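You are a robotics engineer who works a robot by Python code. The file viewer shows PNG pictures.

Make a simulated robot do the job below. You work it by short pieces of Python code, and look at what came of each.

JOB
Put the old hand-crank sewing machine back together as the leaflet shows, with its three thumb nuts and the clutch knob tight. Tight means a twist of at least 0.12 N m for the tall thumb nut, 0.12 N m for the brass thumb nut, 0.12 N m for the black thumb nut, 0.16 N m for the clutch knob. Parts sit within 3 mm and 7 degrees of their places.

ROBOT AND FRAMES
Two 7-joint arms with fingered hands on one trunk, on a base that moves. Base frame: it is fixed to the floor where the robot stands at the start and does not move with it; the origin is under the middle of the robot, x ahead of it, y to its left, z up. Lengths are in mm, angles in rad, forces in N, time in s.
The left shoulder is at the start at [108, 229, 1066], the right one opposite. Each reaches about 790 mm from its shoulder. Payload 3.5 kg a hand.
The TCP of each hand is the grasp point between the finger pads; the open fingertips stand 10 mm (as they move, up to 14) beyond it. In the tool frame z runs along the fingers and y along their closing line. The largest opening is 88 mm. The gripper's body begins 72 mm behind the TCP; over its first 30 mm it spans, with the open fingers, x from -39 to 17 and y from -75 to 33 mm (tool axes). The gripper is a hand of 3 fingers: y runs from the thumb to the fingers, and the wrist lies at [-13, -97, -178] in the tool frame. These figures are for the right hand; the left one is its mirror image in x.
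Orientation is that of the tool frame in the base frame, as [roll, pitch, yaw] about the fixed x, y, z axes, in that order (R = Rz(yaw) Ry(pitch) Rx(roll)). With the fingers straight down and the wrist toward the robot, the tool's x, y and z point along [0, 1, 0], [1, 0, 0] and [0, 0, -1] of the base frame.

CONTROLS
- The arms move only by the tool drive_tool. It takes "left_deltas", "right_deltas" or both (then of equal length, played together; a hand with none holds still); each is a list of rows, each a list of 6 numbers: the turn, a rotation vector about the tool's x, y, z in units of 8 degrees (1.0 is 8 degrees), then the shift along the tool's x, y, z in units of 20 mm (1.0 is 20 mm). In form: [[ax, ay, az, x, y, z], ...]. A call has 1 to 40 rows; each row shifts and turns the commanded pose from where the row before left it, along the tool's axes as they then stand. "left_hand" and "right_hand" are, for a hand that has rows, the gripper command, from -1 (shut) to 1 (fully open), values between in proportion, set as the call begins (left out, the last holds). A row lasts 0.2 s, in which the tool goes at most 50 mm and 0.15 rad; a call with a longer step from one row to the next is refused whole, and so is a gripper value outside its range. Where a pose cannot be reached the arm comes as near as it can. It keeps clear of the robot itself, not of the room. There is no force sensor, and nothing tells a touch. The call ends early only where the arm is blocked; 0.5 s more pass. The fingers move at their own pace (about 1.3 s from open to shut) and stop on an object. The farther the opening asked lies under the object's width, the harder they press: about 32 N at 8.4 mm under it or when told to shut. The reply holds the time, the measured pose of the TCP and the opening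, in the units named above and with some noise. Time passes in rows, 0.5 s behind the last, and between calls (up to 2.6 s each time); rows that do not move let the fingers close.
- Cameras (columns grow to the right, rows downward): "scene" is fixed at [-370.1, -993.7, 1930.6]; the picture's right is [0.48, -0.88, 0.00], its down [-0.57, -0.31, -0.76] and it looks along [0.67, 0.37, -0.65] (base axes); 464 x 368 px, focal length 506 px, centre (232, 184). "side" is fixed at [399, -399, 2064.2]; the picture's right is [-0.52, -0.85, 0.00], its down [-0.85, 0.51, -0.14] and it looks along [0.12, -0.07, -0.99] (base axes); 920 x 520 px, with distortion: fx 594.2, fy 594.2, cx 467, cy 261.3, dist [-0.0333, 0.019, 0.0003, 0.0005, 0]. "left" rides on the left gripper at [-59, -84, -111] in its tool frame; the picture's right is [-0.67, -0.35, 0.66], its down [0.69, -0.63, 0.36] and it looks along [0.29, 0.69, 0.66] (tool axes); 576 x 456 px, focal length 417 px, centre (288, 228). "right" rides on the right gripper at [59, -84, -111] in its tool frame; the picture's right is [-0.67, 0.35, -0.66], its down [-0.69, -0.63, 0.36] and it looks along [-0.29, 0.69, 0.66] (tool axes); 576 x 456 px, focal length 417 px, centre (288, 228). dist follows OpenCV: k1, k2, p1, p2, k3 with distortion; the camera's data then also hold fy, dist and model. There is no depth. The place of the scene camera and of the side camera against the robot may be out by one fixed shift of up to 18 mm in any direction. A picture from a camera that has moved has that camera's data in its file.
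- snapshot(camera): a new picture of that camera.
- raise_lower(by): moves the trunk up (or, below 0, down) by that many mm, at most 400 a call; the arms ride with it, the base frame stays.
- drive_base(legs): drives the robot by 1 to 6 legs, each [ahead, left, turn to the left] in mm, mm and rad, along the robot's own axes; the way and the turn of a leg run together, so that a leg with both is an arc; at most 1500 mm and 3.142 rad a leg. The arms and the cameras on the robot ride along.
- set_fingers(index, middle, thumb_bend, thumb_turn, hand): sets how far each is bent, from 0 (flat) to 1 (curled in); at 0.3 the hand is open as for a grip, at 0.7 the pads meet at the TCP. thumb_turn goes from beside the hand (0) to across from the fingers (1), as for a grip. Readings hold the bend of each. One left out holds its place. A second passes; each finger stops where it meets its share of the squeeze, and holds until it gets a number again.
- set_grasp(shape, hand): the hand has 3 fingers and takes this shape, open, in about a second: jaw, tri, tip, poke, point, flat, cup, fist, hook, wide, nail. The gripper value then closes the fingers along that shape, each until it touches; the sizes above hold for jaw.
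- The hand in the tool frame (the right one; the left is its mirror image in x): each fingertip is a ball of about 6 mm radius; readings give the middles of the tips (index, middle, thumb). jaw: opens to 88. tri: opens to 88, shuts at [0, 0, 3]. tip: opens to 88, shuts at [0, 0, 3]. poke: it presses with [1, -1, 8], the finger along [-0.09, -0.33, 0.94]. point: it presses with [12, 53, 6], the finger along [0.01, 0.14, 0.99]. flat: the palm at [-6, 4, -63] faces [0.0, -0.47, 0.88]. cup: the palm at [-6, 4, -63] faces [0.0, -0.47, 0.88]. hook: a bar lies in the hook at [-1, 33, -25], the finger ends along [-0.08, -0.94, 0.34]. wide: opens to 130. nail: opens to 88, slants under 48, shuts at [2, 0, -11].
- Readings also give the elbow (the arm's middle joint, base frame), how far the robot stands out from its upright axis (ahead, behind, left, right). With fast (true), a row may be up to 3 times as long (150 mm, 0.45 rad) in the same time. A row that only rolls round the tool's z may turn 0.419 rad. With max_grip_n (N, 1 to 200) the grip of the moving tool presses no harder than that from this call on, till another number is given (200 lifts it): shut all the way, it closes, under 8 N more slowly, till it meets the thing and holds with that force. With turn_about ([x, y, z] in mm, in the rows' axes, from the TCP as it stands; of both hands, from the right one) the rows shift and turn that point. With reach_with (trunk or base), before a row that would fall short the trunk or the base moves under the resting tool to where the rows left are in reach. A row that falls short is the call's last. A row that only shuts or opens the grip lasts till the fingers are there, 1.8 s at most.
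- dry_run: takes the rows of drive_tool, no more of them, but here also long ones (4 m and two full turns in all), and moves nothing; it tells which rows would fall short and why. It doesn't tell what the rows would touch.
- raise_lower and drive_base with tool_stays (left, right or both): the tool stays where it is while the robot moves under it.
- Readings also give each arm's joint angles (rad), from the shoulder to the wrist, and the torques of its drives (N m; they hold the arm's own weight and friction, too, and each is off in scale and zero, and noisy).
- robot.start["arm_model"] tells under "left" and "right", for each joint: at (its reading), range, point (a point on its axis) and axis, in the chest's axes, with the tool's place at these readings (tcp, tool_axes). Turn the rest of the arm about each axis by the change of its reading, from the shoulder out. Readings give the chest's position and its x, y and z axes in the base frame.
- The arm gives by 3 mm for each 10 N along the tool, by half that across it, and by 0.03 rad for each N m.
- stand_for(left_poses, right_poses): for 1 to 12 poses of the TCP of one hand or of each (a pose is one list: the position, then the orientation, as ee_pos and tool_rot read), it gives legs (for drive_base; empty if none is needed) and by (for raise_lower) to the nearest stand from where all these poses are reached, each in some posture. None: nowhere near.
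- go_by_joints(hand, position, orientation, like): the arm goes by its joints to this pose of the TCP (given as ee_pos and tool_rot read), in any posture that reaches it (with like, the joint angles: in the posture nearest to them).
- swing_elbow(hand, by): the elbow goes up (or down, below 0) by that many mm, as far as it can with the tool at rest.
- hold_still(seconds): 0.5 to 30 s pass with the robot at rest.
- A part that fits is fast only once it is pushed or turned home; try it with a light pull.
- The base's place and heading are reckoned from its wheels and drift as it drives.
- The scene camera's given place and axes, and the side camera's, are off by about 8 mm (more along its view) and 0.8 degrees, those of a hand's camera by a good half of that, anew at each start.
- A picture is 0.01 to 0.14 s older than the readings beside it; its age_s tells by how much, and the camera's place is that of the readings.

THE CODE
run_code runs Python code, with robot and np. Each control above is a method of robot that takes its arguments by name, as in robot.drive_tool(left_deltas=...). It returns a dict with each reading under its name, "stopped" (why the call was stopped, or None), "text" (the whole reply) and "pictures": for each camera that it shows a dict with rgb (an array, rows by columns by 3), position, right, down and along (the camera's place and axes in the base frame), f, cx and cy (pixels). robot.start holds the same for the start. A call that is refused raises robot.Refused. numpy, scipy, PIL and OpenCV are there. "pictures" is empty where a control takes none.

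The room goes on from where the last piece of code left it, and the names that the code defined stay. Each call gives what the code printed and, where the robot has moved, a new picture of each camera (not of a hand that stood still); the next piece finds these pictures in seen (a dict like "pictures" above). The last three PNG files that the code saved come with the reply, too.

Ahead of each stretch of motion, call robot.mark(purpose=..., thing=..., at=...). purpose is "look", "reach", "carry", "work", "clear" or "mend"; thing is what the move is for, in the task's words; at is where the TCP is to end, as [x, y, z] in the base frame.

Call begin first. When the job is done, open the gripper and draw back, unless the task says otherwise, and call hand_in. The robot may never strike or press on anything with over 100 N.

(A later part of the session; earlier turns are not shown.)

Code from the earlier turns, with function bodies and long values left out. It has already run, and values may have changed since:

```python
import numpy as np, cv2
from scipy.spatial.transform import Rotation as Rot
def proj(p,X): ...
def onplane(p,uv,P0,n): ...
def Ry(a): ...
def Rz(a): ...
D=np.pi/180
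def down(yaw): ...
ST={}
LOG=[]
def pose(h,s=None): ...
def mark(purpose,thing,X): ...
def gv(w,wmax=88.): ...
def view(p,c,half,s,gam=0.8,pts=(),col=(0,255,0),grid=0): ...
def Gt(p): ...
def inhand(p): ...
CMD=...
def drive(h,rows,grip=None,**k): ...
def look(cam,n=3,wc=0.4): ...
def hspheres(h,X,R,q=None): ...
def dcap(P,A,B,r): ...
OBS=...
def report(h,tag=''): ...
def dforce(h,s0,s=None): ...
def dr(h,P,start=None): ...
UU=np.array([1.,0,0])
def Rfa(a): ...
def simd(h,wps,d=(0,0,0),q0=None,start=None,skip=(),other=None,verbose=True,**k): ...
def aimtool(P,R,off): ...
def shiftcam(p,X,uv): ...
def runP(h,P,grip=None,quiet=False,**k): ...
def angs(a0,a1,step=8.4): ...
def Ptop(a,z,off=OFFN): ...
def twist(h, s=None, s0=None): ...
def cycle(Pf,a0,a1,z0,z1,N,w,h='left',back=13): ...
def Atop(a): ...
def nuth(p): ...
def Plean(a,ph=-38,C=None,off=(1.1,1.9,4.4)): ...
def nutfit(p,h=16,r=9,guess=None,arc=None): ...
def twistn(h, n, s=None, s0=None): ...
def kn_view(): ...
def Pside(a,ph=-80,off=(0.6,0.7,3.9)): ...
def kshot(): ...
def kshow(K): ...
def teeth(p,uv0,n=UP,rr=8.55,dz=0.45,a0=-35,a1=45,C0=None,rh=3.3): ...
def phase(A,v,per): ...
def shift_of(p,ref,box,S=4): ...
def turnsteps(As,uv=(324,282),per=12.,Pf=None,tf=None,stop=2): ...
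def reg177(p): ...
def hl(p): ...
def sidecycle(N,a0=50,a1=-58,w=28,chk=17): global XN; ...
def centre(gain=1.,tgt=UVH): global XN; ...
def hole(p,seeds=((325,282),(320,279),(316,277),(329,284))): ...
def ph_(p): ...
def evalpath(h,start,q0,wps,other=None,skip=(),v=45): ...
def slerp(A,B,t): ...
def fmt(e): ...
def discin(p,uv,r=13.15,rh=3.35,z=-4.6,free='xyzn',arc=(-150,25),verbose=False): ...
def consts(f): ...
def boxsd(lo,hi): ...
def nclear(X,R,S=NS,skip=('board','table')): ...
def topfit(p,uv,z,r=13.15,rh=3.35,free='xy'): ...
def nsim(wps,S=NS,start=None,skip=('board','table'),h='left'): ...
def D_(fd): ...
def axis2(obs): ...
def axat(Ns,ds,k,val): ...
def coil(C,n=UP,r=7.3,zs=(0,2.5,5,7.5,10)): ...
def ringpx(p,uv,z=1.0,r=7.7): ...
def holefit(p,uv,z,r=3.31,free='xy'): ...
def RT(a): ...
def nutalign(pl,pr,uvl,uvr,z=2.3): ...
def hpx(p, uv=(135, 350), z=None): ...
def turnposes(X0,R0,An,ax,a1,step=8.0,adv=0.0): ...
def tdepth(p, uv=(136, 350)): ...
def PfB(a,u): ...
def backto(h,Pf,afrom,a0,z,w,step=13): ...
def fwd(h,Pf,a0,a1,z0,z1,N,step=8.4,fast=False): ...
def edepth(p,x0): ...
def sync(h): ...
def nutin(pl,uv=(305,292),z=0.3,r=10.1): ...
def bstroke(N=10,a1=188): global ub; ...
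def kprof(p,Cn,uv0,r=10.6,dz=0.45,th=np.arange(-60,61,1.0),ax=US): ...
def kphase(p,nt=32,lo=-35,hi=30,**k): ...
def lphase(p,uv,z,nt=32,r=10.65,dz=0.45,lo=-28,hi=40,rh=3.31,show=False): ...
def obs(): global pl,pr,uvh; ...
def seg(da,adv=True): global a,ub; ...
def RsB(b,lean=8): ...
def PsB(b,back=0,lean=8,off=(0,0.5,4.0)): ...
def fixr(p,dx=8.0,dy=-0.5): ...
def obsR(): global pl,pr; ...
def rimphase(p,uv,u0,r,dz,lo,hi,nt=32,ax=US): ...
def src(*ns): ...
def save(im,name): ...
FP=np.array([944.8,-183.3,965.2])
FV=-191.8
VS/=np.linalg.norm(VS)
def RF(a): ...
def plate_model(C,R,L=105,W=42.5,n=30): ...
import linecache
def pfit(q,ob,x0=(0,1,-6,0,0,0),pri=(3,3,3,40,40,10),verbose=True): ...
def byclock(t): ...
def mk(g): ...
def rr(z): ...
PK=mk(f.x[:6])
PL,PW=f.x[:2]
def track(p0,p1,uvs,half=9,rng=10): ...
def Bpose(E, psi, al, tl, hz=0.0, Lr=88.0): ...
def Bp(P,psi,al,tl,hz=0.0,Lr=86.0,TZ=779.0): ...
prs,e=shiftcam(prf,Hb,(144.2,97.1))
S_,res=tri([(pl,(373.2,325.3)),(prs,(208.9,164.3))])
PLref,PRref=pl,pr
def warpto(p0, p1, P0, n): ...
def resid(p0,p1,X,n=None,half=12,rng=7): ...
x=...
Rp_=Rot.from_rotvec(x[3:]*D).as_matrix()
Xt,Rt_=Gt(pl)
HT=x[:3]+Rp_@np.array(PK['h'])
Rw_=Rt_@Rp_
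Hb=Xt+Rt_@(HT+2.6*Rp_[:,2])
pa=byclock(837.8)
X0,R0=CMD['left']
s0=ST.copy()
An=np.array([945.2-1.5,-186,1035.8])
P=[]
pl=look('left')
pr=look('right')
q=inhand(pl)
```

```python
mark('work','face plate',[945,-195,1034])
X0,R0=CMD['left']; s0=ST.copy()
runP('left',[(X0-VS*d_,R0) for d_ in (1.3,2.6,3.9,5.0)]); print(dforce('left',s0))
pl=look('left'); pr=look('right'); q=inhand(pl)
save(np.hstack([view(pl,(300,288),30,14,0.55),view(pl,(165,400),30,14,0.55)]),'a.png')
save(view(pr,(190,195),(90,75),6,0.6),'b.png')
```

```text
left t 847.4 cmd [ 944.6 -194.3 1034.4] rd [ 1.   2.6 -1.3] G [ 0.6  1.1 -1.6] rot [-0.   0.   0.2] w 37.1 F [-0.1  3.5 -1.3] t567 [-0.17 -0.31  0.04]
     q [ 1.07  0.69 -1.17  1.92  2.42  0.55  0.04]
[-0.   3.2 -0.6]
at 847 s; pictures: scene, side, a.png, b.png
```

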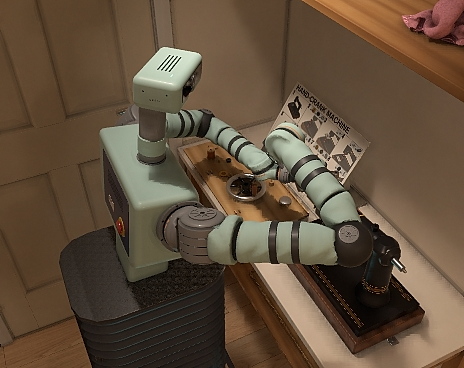

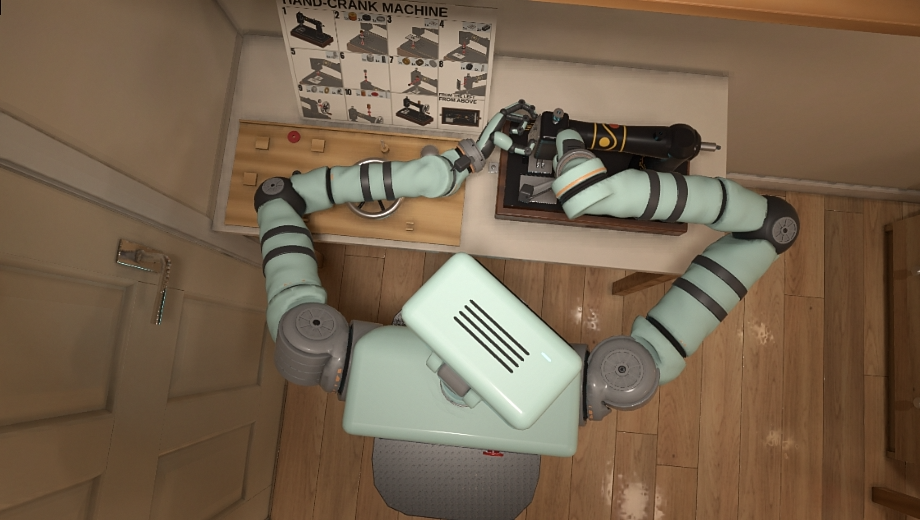

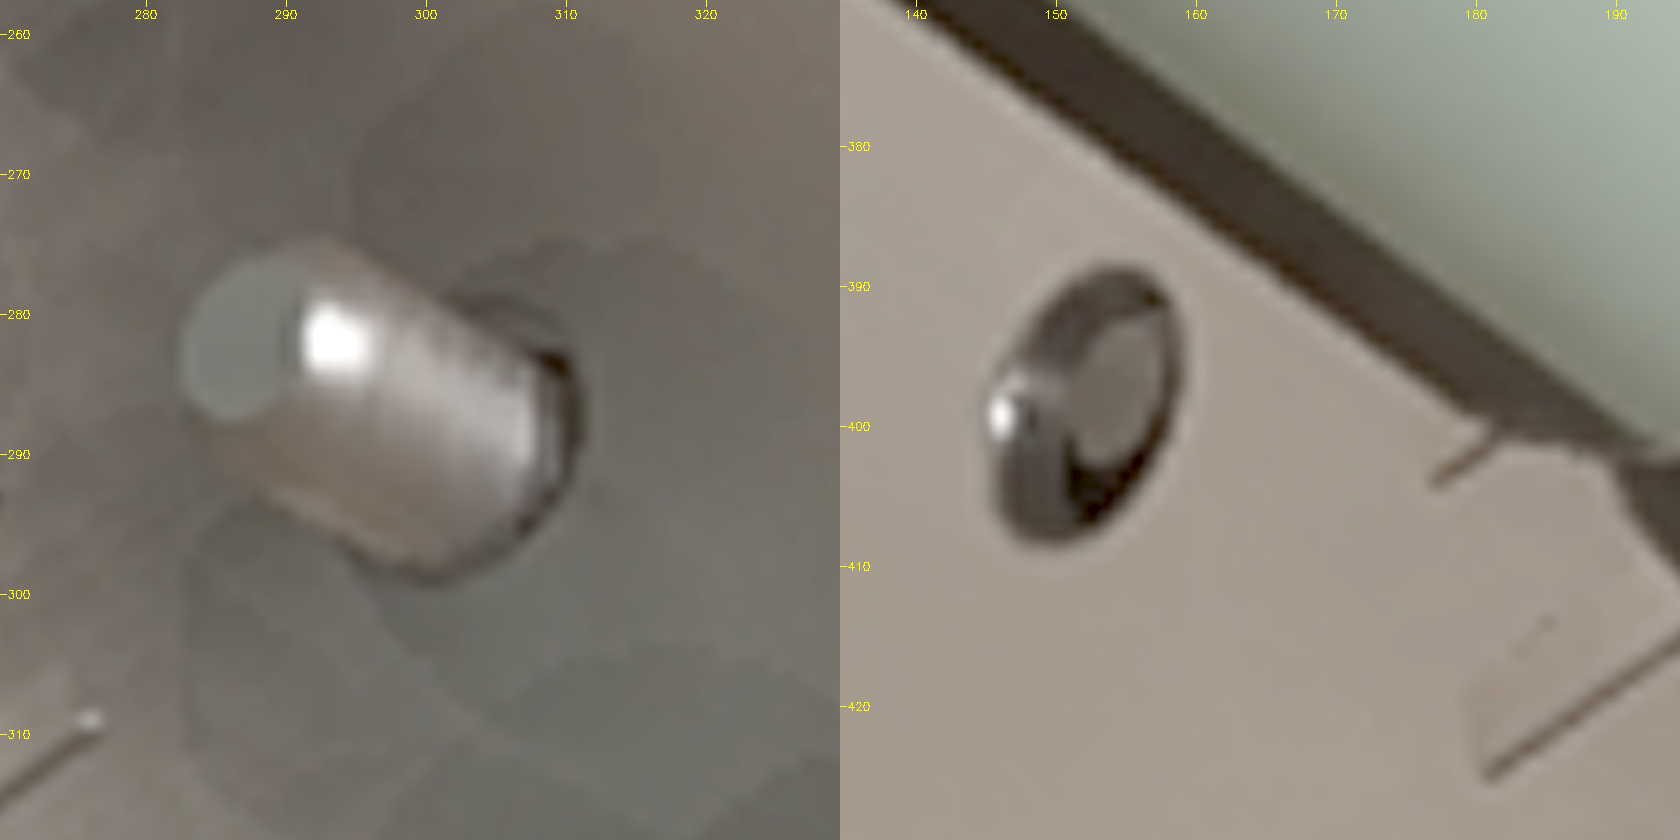

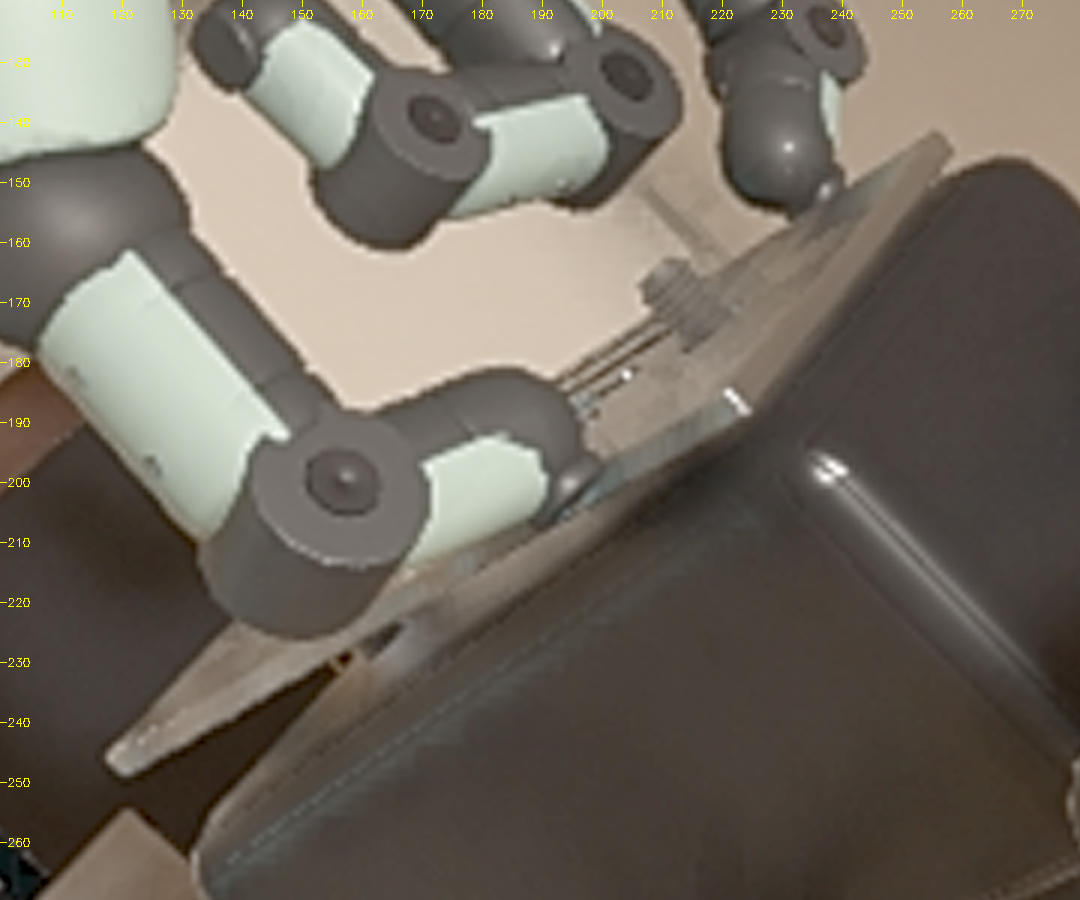

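```python
X0,R0=CMD['left']
drive('left',[[0,0,0,0,0,-0.04]],quiet=True) if False else None
drive('left',[[0]*6],grip=gv(50)); print(ST['left_width'],sync('left')); report('left')
pl=look('left'); pr=look('right'); q=inhand(pl)
save(np.hstack([view(pl,(300,288),30,14,0.55),view(pl,(165,400),30,14,0.55)]),'a.png')
save(view(pr,(190,195),(90,75),6,0.6),'b.png')
```

```text
49.9 (array([ 1. ,  0.4, -0.7]), array([0. , 0.1, 0.1]))
left t 848.6 cmd [ 945.7 -194.  1033.7] rd [-0.7 -0.5  0.4] G [-1.1  0.2  0.3] rot [0.  0.  0.2] w 49.9 F [ 0.6 -1.4  0.3] t567 [-0.08 -0.03 -0.01]
at 849 s; pictures: scene, left, side, a.png, b.png
```

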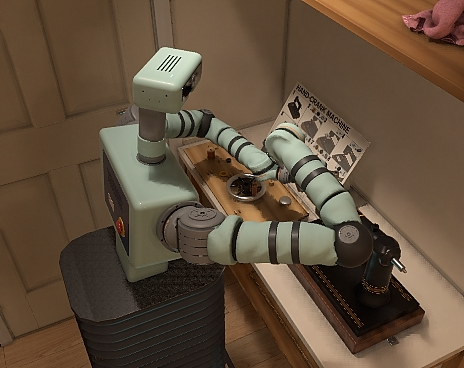

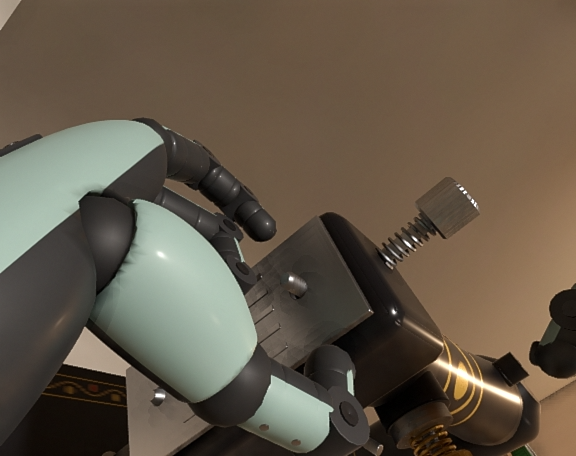

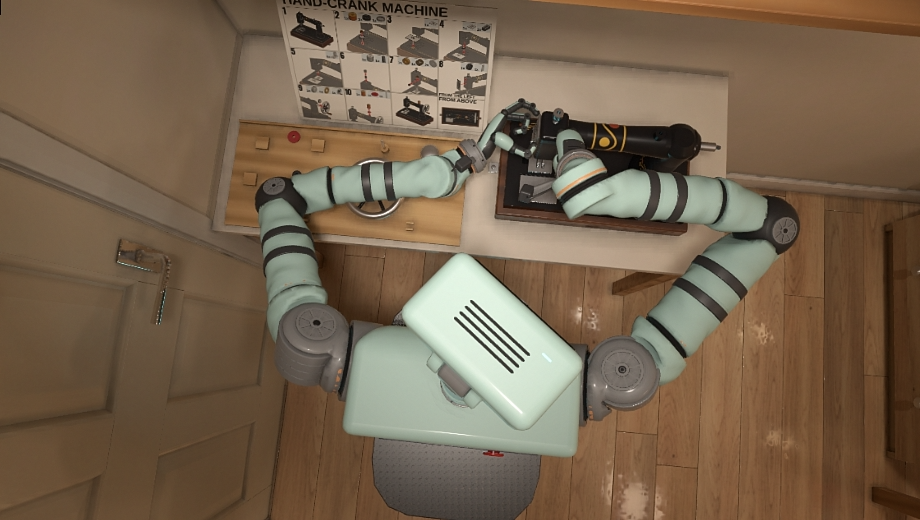

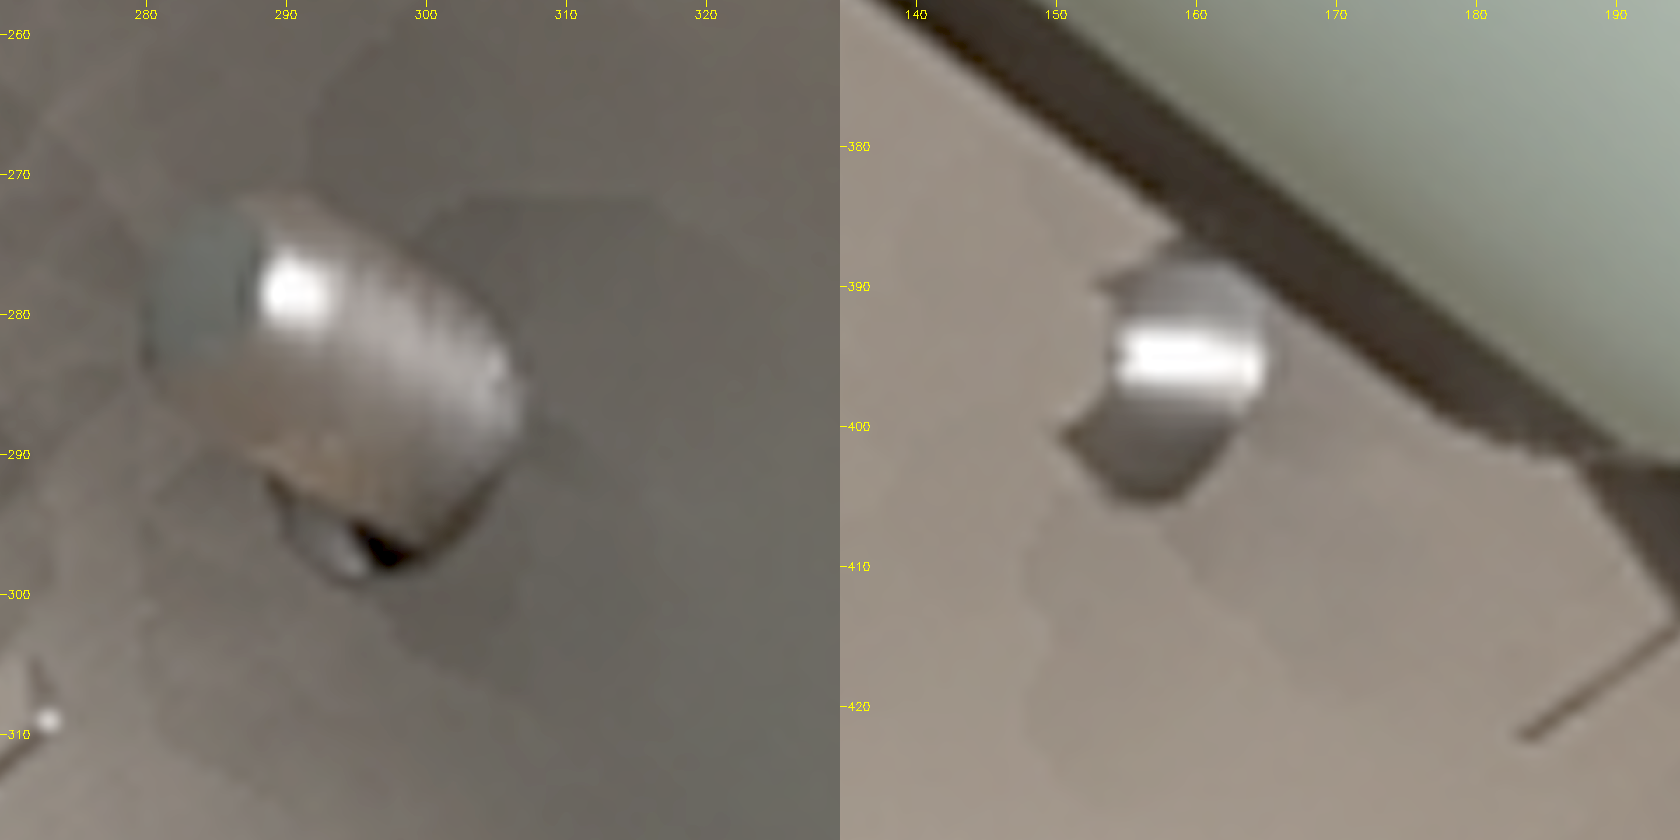

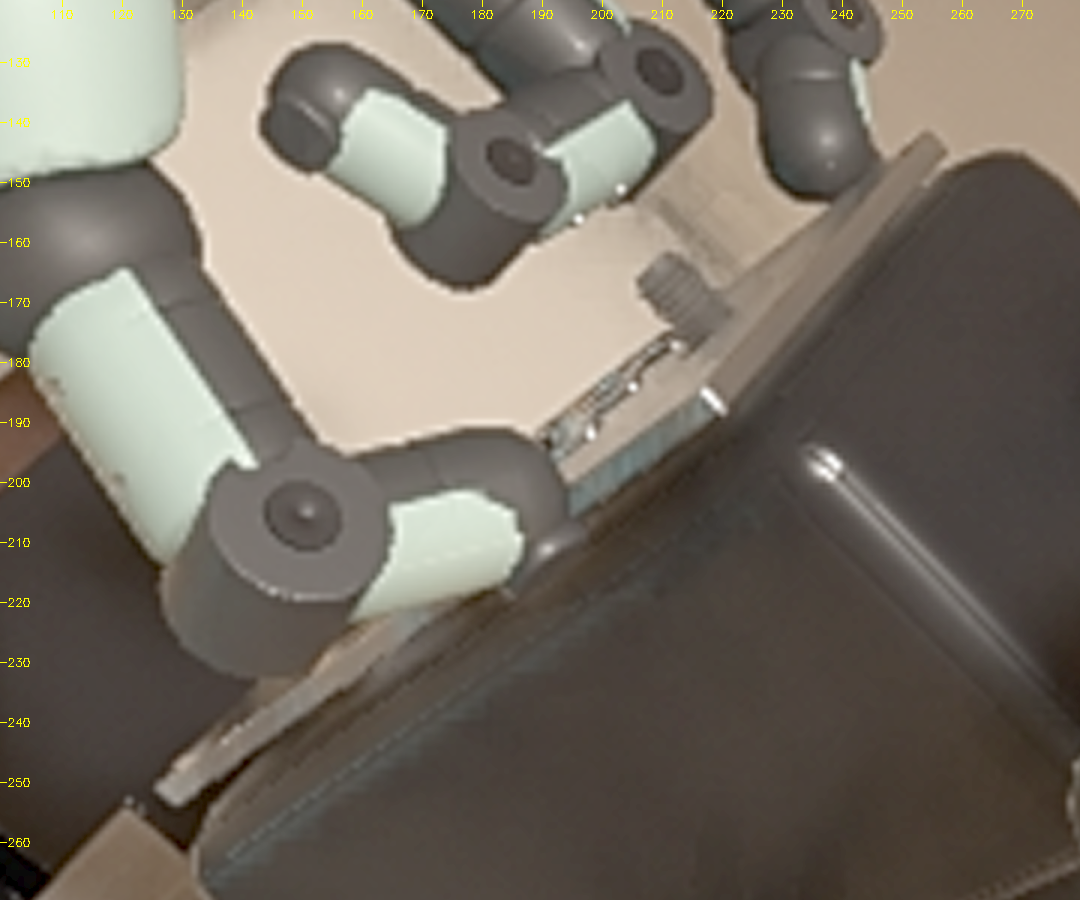

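```python
X0,R0=CMD['left']; s0=ST.copy()
mark('work','face plate',[945,-193.5,995])
Xa=np.array([945.5,-183,1030.]); Xb=np.array([945.5,-182,1003.]); Xc=np.array([945.3,-186.5,995.])
runP('left',[(X0+[0,4,0],R0),(Xa,R0)],quiet=True)
s0=ST.copy()
runP('left',[(Xa+[0,1,-8],R0),(Xa+[0,1,-18],R0),(Xb,R0),(Xc+[0,2.5,1],R0),(Xc,R0),(Xc+[0,-2.2,0],R0),(Xc+[0,-4.4,0],R0),(Xc+[0,-6.2,0],R0),(Xc+[0,-7.3,0],R0)],grip=gv(22)); print(dforce('left',s0),ST['left_fingertips'])
pl=look('left'); pr=look('right')
save(view(pr,(190,195),(90,75),6,0.6),'b.png')
save(view(pl,(330,270),(170,160),3.5,0.55),'a.png')
```

```text
left t 851.4 cmd [ 945.3 -193.8  995. ] rd [ 0.4  0.5 -0.4] G [-0.1  1.1 -0.2] rot [-0.  -0.   0.1] w 21.6 F [-0.6  2.5  0.6] t567 [-0.14 -0.18 -0.02]
     q [ 0.95  0.63 -1.13  1.84  2.29  0.46  0.09]
[0.1 2.5 0.8] [[-1.9, 16.9, -10.2], [8.2, -2.2, -39.3], [-2.0, -17.3, -11.5]]
at 851 s; pictures: scene, left, side, b.png, a.png
```

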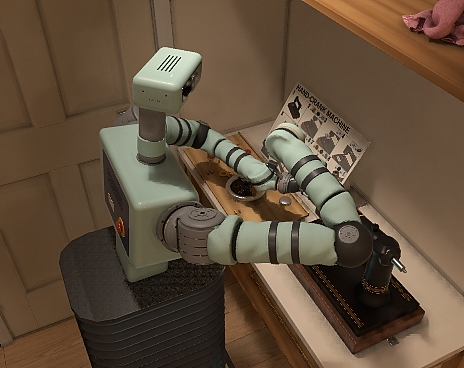

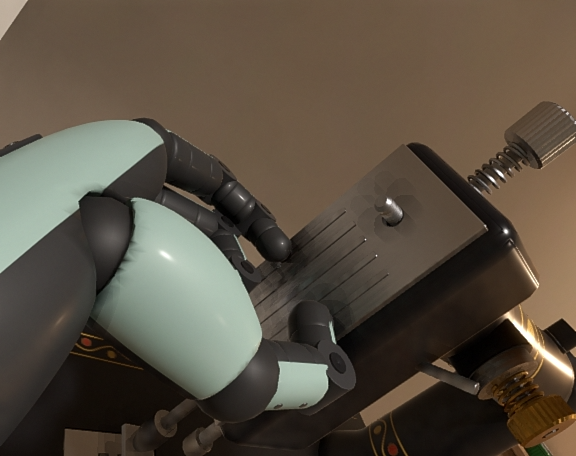

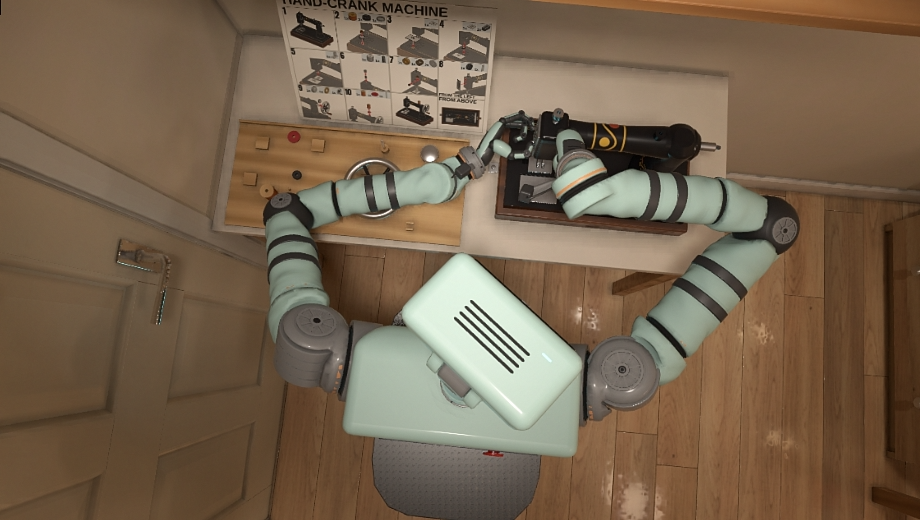

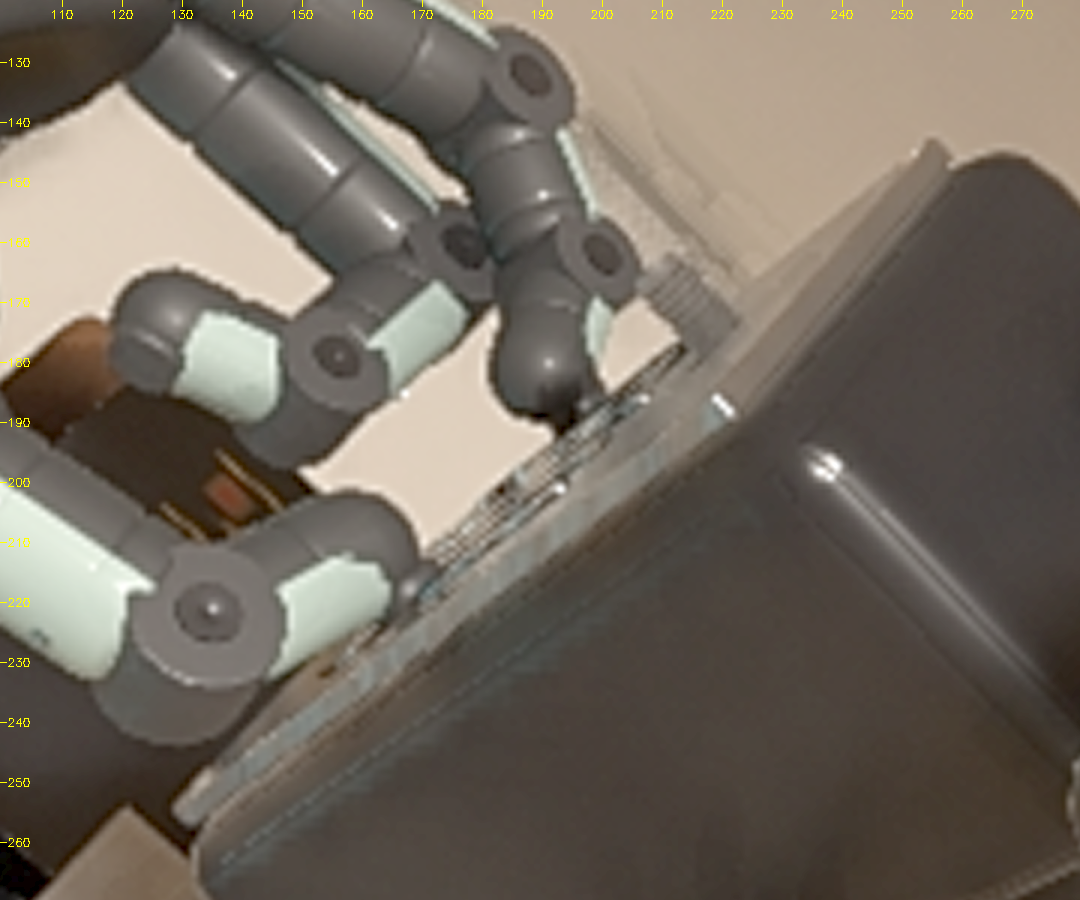

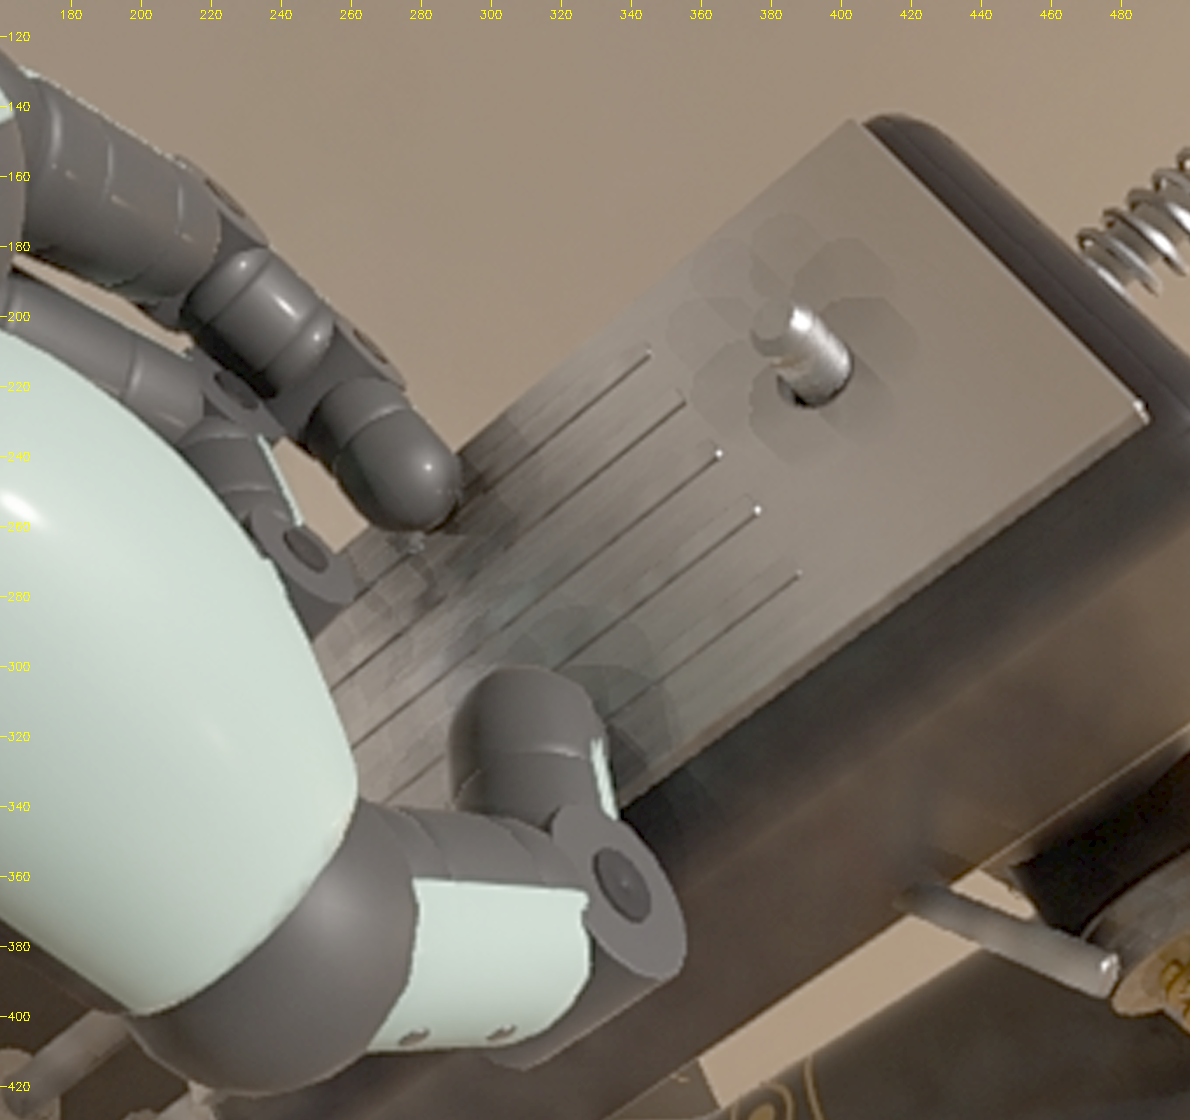

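```python
pq=fixr(pr); pq['position']=pq['position']+e; pq,_=shiftcam(pq,S_,(209.0,164.0))
Rs=Rz(-0.5*D)@Rfa(-90); Cs=np.array([945.1,FV+2.6,999.3])
print([proj(pq,Cs+Rs@(np.array(PK[k])+[0,0,zz])).round(1).tolist() for k,zz in (('b',0),('b',2.6),('a',0),('a',2.6),('c',0),('c',2.6))],proj(pq,S_-VS*11.8))
print([onplane(pq,uv,np.array([u_,0,0]),UU).round(1).tolist() for uv,u_ in (((222,189),923.5),((131.5,257.3),923.5),((257.7,146),966.8),((224.3,181),945.2))])
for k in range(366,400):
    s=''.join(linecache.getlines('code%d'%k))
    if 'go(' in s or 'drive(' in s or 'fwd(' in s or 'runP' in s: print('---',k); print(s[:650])
```

```text
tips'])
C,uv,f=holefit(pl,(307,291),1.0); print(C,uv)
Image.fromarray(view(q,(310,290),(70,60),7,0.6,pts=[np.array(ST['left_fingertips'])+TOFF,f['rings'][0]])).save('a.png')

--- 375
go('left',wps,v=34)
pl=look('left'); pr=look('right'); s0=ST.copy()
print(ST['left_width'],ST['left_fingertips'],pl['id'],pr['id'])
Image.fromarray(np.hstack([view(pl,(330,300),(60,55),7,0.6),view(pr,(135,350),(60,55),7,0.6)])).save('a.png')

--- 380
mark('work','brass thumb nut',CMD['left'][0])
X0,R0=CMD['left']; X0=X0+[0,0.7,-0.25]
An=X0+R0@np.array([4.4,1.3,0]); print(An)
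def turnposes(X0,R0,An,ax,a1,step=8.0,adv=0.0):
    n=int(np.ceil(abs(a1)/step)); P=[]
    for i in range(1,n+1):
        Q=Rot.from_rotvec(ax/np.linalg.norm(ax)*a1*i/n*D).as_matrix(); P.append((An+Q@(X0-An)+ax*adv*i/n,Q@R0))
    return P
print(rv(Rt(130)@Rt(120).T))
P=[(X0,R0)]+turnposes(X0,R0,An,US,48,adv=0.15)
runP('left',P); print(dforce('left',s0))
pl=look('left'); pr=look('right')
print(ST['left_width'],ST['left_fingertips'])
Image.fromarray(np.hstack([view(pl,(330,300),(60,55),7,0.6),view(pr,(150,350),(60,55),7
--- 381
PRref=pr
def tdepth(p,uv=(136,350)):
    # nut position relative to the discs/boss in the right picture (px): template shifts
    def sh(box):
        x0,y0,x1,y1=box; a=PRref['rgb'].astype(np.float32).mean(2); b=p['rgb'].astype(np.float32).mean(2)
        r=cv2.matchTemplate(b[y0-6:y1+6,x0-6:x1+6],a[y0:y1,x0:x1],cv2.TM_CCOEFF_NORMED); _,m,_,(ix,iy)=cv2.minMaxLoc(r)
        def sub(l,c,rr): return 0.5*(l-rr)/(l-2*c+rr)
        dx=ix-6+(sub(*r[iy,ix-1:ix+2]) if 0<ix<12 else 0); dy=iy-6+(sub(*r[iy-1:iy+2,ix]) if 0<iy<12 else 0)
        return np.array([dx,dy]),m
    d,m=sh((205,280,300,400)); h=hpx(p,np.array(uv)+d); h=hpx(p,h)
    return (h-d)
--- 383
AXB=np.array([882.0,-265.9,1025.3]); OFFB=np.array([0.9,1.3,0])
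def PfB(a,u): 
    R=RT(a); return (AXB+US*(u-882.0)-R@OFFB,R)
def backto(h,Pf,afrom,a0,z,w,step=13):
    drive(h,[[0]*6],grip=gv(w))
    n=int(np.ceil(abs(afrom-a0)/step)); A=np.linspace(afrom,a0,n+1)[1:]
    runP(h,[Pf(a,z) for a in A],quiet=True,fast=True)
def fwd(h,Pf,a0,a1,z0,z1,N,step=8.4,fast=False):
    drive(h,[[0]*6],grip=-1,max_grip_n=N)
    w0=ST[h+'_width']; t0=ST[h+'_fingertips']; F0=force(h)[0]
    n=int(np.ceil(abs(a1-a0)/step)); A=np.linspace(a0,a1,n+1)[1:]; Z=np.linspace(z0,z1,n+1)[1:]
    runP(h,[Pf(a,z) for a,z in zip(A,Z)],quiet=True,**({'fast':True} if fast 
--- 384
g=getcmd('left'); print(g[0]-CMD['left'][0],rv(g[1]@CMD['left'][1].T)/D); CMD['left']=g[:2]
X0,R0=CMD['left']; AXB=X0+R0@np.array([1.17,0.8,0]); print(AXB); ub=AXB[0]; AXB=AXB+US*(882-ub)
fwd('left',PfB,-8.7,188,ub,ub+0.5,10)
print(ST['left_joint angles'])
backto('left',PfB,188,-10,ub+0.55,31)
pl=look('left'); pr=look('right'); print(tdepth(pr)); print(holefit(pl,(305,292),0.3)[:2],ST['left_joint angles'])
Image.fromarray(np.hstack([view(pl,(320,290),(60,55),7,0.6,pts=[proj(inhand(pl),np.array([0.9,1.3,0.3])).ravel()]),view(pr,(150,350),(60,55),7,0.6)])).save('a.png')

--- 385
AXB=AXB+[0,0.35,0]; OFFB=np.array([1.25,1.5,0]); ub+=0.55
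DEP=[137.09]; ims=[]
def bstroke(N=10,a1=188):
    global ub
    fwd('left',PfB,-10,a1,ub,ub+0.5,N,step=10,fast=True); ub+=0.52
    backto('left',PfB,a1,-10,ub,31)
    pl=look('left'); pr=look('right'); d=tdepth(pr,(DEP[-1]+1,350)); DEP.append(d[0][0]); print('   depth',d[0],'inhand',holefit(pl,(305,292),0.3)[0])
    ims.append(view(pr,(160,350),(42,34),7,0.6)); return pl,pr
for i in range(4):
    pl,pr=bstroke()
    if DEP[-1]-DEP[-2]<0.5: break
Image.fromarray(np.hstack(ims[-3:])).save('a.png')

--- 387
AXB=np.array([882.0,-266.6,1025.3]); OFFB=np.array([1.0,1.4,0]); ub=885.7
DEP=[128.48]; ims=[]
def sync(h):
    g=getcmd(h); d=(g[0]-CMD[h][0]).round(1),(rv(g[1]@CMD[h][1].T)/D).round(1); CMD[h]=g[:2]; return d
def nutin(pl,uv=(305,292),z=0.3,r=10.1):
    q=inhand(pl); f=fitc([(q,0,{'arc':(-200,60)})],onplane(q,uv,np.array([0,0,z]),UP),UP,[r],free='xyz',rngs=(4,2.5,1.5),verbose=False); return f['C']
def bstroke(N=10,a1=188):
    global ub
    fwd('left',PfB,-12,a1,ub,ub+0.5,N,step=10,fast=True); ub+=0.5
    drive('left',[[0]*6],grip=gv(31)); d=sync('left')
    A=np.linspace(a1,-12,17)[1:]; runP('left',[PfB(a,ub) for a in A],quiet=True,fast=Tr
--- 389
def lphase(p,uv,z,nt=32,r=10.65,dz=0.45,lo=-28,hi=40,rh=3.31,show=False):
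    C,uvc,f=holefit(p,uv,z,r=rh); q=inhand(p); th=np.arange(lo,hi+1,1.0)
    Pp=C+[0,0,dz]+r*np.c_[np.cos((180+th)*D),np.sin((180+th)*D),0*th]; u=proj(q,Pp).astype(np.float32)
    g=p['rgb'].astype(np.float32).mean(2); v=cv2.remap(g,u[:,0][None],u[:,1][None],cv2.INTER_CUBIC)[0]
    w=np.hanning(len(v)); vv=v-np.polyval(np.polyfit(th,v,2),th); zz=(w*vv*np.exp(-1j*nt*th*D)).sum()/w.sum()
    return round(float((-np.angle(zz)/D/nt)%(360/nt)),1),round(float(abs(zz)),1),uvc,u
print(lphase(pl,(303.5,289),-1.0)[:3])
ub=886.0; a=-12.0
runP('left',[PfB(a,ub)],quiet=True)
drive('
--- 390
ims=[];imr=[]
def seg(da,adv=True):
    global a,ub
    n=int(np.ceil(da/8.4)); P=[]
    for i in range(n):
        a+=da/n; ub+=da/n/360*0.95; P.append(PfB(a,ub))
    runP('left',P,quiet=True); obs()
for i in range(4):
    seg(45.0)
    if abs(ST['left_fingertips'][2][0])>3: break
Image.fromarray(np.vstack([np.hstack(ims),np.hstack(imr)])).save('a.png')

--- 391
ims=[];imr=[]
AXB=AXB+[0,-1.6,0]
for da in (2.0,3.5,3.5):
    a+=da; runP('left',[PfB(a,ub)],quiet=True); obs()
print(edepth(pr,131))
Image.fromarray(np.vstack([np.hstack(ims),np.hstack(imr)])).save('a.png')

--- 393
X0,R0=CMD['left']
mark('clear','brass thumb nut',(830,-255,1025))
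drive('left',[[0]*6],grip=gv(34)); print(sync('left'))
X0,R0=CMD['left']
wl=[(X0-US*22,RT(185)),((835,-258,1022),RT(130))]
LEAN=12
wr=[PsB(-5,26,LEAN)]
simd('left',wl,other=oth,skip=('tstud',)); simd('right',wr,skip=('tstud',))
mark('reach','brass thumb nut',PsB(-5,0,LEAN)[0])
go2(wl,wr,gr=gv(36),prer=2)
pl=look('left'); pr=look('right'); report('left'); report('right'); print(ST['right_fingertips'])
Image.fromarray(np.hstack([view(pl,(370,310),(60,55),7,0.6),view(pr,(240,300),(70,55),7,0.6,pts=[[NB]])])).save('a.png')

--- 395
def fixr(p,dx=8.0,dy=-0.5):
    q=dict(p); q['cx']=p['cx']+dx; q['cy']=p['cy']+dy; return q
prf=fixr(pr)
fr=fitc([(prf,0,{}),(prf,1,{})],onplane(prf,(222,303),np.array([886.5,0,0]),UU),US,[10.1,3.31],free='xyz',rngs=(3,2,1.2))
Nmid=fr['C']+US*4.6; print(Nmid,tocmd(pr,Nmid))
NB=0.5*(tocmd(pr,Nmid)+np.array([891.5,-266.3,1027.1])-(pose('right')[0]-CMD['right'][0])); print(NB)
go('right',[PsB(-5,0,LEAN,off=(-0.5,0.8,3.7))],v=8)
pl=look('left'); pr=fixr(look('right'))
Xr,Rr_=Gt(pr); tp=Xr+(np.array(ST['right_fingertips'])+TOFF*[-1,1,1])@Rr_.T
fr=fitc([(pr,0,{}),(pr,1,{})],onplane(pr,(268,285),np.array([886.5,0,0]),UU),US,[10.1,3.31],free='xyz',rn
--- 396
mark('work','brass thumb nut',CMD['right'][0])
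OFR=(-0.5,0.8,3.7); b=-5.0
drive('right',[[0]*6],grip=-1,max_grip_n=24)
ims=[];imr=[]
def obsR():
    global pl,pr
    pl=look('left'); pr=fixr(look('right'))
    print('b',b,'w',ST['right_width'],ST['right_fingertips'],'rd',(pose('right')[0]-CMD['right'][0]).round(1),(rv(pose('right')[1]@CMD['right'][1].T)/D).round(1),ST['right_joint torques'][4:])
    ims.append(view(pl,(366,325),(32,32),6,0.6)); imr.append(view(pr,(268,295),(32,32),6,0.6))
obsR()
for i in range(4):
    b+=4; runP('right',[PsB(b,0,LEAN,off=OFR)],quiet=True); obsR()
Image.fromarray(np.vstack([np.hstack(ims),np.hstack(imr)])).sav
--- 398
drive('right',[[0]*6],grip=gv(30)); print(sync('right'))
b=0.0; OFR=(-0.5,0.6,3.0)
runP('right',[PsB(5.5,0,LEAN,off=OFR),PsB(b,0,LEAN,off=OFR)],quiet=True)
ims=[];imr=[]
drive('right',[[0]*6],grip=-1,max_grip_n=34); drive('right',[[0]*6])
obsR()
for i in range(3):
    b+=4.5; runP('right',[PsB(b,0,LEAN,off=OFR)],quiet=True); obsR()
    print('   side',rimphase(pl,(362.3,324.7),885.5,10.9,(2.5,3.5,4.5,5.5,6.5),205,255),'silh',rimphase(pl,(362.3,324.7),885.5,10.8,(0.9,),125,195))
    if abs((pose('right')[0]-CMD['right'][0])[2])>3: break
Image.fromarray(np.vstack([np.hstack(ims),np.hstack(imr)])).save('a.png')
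at 851 s; pictures: none, as the robot has not moved
```

```python
print([proj(pq,Cs+Rs@(np.array(PK[k])+[0,0,zz])).round(1).tolist() for k,zz in (('b',0),('b',2.6),('a',0),('a',2.6),('c',0),('c',2.6))],proj(pq,S_-VS*11.8))
print([onplane(pq,uv,np.array([u_,0,0]),UU).round(1).tolist() for uv,u_ in (((222,189),923.5),((131.5,257.3),923.5),((257.7,146),966.8),((224.3,181),945.2))])
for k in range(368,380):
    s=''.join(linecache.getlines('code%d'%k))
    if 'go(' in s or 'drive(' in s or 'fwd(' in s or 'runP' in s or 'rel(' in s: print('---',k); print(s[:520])
for i,s in enumerate(LOG):
    s=s if isinstance(s,dict) else s[-1]
    if 660<s['clock']<700: print(s['clock'],s['left_width'],pose('left',s)[0].round(1),np.array(s['left_fingertips']).round(0).tolist())
```

```text
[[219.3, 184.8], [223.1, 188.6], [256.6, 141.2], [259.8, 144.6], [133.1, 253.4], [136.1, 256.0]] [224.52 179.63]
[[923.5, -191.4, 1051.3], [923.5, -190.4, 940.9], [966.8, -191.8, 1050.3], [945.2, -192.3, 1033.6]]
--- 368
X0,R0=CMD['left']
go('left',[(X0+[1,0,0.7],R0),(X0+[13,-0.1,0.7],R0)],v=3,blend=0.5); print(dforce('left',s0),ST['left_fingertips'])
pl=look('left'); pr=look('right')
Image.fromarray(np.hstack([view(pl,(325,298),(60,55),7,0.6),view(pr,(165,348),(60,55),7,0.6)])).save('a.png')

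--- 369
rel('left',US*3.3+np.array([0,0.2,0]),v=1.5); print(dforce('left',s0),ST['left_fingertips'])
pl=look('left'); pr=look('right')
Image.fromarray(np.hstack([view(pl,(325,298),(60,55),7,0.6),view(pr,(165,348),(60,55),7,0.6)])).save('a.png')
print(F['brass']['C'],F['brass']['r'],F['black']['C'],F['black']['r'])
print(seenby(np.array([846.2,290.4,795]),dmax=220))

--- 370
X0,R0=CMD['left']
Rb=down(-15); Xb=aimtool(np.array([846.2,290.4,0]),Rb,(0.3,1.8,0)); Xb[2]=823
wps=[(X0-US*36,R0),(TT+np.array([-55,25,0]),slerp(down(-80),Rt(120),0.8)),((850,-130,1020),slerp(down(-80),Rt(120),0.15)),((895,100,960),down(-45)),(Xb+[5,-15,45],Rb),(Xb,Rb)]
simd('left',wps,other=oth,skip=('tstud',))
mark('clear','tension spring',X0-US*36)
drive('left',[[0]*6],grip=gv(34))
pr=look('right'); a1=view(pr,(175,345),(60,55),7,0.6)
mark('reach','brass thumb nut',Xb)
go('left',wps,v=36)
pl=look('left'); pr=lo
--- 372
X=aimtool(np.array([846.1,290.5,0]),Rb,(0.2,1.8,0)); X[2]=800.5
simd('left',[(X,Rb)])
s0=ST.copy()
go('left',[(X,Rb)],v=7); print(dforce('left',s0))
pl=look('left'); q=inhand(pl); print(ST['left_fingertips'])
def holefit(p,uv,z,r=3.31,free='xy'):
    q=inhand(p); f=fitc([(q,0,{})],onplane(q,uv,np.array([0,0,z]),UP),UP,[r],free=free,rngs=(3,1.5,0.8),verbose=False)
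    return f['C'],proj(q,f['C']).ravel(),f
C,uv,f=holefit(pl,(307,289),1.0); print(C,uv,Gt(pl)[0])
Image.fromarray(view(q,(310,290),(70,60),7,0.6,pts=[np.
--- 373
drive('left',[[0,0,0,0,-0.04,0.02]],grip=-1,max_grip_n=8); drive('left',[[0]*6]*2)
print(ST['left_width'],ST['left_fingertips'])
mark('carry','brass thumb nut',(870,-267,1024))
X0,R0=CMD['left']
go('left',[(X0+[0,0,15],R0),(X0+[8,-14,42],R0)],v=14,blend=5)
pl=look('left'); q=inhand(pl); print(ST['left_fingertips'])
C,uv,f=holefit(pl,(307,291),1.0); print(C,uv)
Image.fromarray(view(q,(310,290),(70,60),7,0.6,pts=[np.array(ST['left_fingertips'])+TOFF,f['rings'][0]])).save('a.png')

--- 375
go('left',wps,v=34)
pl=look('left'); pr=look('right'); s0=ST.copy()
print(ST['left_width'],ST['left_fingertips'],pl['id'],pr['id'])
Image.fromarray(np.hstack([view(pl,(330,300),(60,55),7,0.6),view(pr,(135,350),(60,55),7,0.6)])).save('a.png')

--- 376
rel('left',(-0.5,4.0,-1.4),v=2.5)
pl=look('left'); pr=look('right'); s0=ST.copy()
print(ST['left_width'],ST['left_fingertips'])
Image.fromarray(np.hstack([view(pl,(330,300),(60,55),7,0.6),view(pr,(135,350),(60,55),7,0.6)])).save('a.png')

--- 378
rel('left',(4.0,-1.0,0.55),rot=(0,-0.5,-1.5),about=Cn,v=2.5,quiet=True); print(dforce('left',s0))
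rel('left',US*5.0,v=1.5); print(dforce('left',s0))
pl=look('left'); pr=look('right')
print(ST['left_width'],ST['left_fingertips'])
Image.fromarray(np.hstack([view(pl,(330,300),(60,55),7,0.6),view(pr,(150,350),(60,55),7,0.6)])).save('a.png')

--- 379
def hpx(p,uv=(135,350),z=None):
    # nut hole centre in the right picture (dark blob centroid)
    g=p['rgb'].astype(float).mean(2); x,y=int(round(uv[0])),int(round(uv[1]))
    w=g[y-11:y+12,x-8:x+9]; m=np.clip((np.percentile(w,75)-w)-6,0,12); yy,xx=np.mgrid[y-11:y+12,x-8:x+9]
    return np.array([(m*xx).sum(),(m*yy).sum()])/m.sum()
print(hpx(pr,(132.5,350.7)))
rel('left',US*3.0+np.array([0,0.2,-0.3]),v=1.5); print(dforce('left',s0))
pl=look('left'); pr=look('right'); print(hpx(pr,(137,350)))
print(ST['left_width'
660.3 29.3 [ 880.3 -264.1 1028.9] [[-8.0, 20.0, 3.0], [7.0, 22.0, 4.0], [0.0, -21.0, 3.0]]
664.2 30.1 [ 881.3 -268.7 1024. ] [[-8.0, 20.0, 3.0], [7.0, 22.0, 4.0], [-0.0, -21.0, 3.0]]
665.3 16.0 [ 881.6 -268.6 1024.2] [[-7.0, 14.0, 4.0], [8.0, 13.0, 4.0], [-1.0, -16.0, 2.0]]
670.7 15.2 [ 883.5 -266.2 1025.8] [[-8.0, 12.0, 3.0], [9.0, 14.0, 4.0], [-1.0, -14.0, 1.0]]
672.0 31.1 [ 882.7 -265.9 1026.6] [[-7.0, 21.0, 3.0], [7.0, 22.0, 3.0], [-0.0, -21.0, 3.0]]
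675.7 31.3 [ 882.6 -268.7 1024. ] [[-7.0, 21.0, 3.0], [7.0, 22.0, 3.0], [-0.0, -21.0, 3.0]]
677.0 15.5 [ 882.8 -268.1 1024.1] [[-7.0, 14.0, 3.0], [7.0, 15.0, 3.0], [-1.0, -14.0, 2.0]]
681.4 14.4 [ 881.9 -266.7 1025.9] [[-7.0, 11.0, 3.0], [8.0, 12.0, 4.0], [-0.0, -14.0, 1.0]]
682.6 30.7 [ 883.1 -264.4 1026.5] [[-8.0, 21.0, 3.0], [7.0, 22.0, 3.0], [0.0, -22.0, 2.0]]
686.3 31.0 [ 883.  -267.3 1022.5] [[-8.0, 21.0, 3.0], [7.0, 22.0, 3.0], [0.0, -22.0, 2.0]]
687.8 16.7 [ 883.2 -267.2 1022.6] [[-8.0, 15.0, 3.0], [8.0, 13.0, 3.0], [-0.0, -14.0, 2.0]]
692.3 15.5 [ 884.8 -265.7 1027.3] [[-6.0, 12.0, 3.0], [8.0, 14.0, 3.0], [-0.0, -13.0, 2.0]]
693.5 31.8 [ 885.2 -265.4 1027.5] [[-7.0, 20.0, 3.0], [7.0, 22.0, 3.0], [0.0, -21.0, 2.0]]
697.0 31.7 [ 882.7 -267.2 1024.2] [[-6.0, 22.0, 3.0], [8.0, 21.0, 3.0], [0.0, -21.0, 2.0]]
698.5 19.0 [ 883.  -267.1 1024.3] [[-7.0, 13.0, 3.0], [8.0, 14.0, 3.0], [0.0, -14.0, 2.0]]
at 851 s; pictures: none, as the robot has not moved
```

```python
X0,R0=CMD['left']
OBS['fplate']=boxsd((923,-192,946),(967,-188,1053)); OBS['fpin']=lambda P:np.minimum(dcap(P,(945,-192,965),(945,-186,965),3),dcap(P,(945,-192,1035),(945,-183,1035),3))
Rn=down(-15); Xn=aimtool(np.array([887.8,310.5,0]),Rn,(0.5,1.5,0)); Xn[2]=823
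wps=[(X0+[0,25,2],R0),(np.array([925.,-60,1000]),slerp(R0,Rn,0.35)),(np.array([900.,160,940]),slerp(R0,Rn,0.9)),(Xn+[3,-12,42],Rn),(Xn,Rn)]
P,Q=simd('left',wps,skip=('fplate','head','fpin'),other=hspheres('right',*CMD['right']),blend=25,v=38); print(Q[::3].round(2))
print(dr('left',P)['text'][:80])
```

```text
left rows 22 err 43.4 dq 0.19 m 0.03 min|q6| 0.17 q [ 1.82  1.6  -2.54  1.95  2.83  0.21 -1.12] elb [ 645.  410. 1236.] 
    clear [(24.2, 'door', 19, 18), (14.0, 'black', 0, 21)] other 91
[[ 0.94  0.65 -1.12  1.85  2.29  0.43  0.11]
 [ 1.15  0.97 -1.32  2.03  2.53  0.45 -0.01]
 [ 1.53  1.23 -1.67  2.17  2.81  0.39 -0.2 ]
 [ 2.    1.34 -2.21  2.22  2.83  0.28 -0.25]
 [ 2.2   1.39 -2.54  2.21  2.83  0.21 -0.47]
 [ 2.06  1.58 -2.54  2.2   2.83  0.31 -0.94]
 [ 1.93  1.69 -2.54  2.05  2.83  0.18 -1.11]
 [ 1.82  1.6  -2.54  1.95  2.83  0.21 -1.12]]
left hand would fall short: row 13, 14, 15, 16 (row 13: joint 3, 5 at its end (1
at 851 s; pictures: scene, side
```

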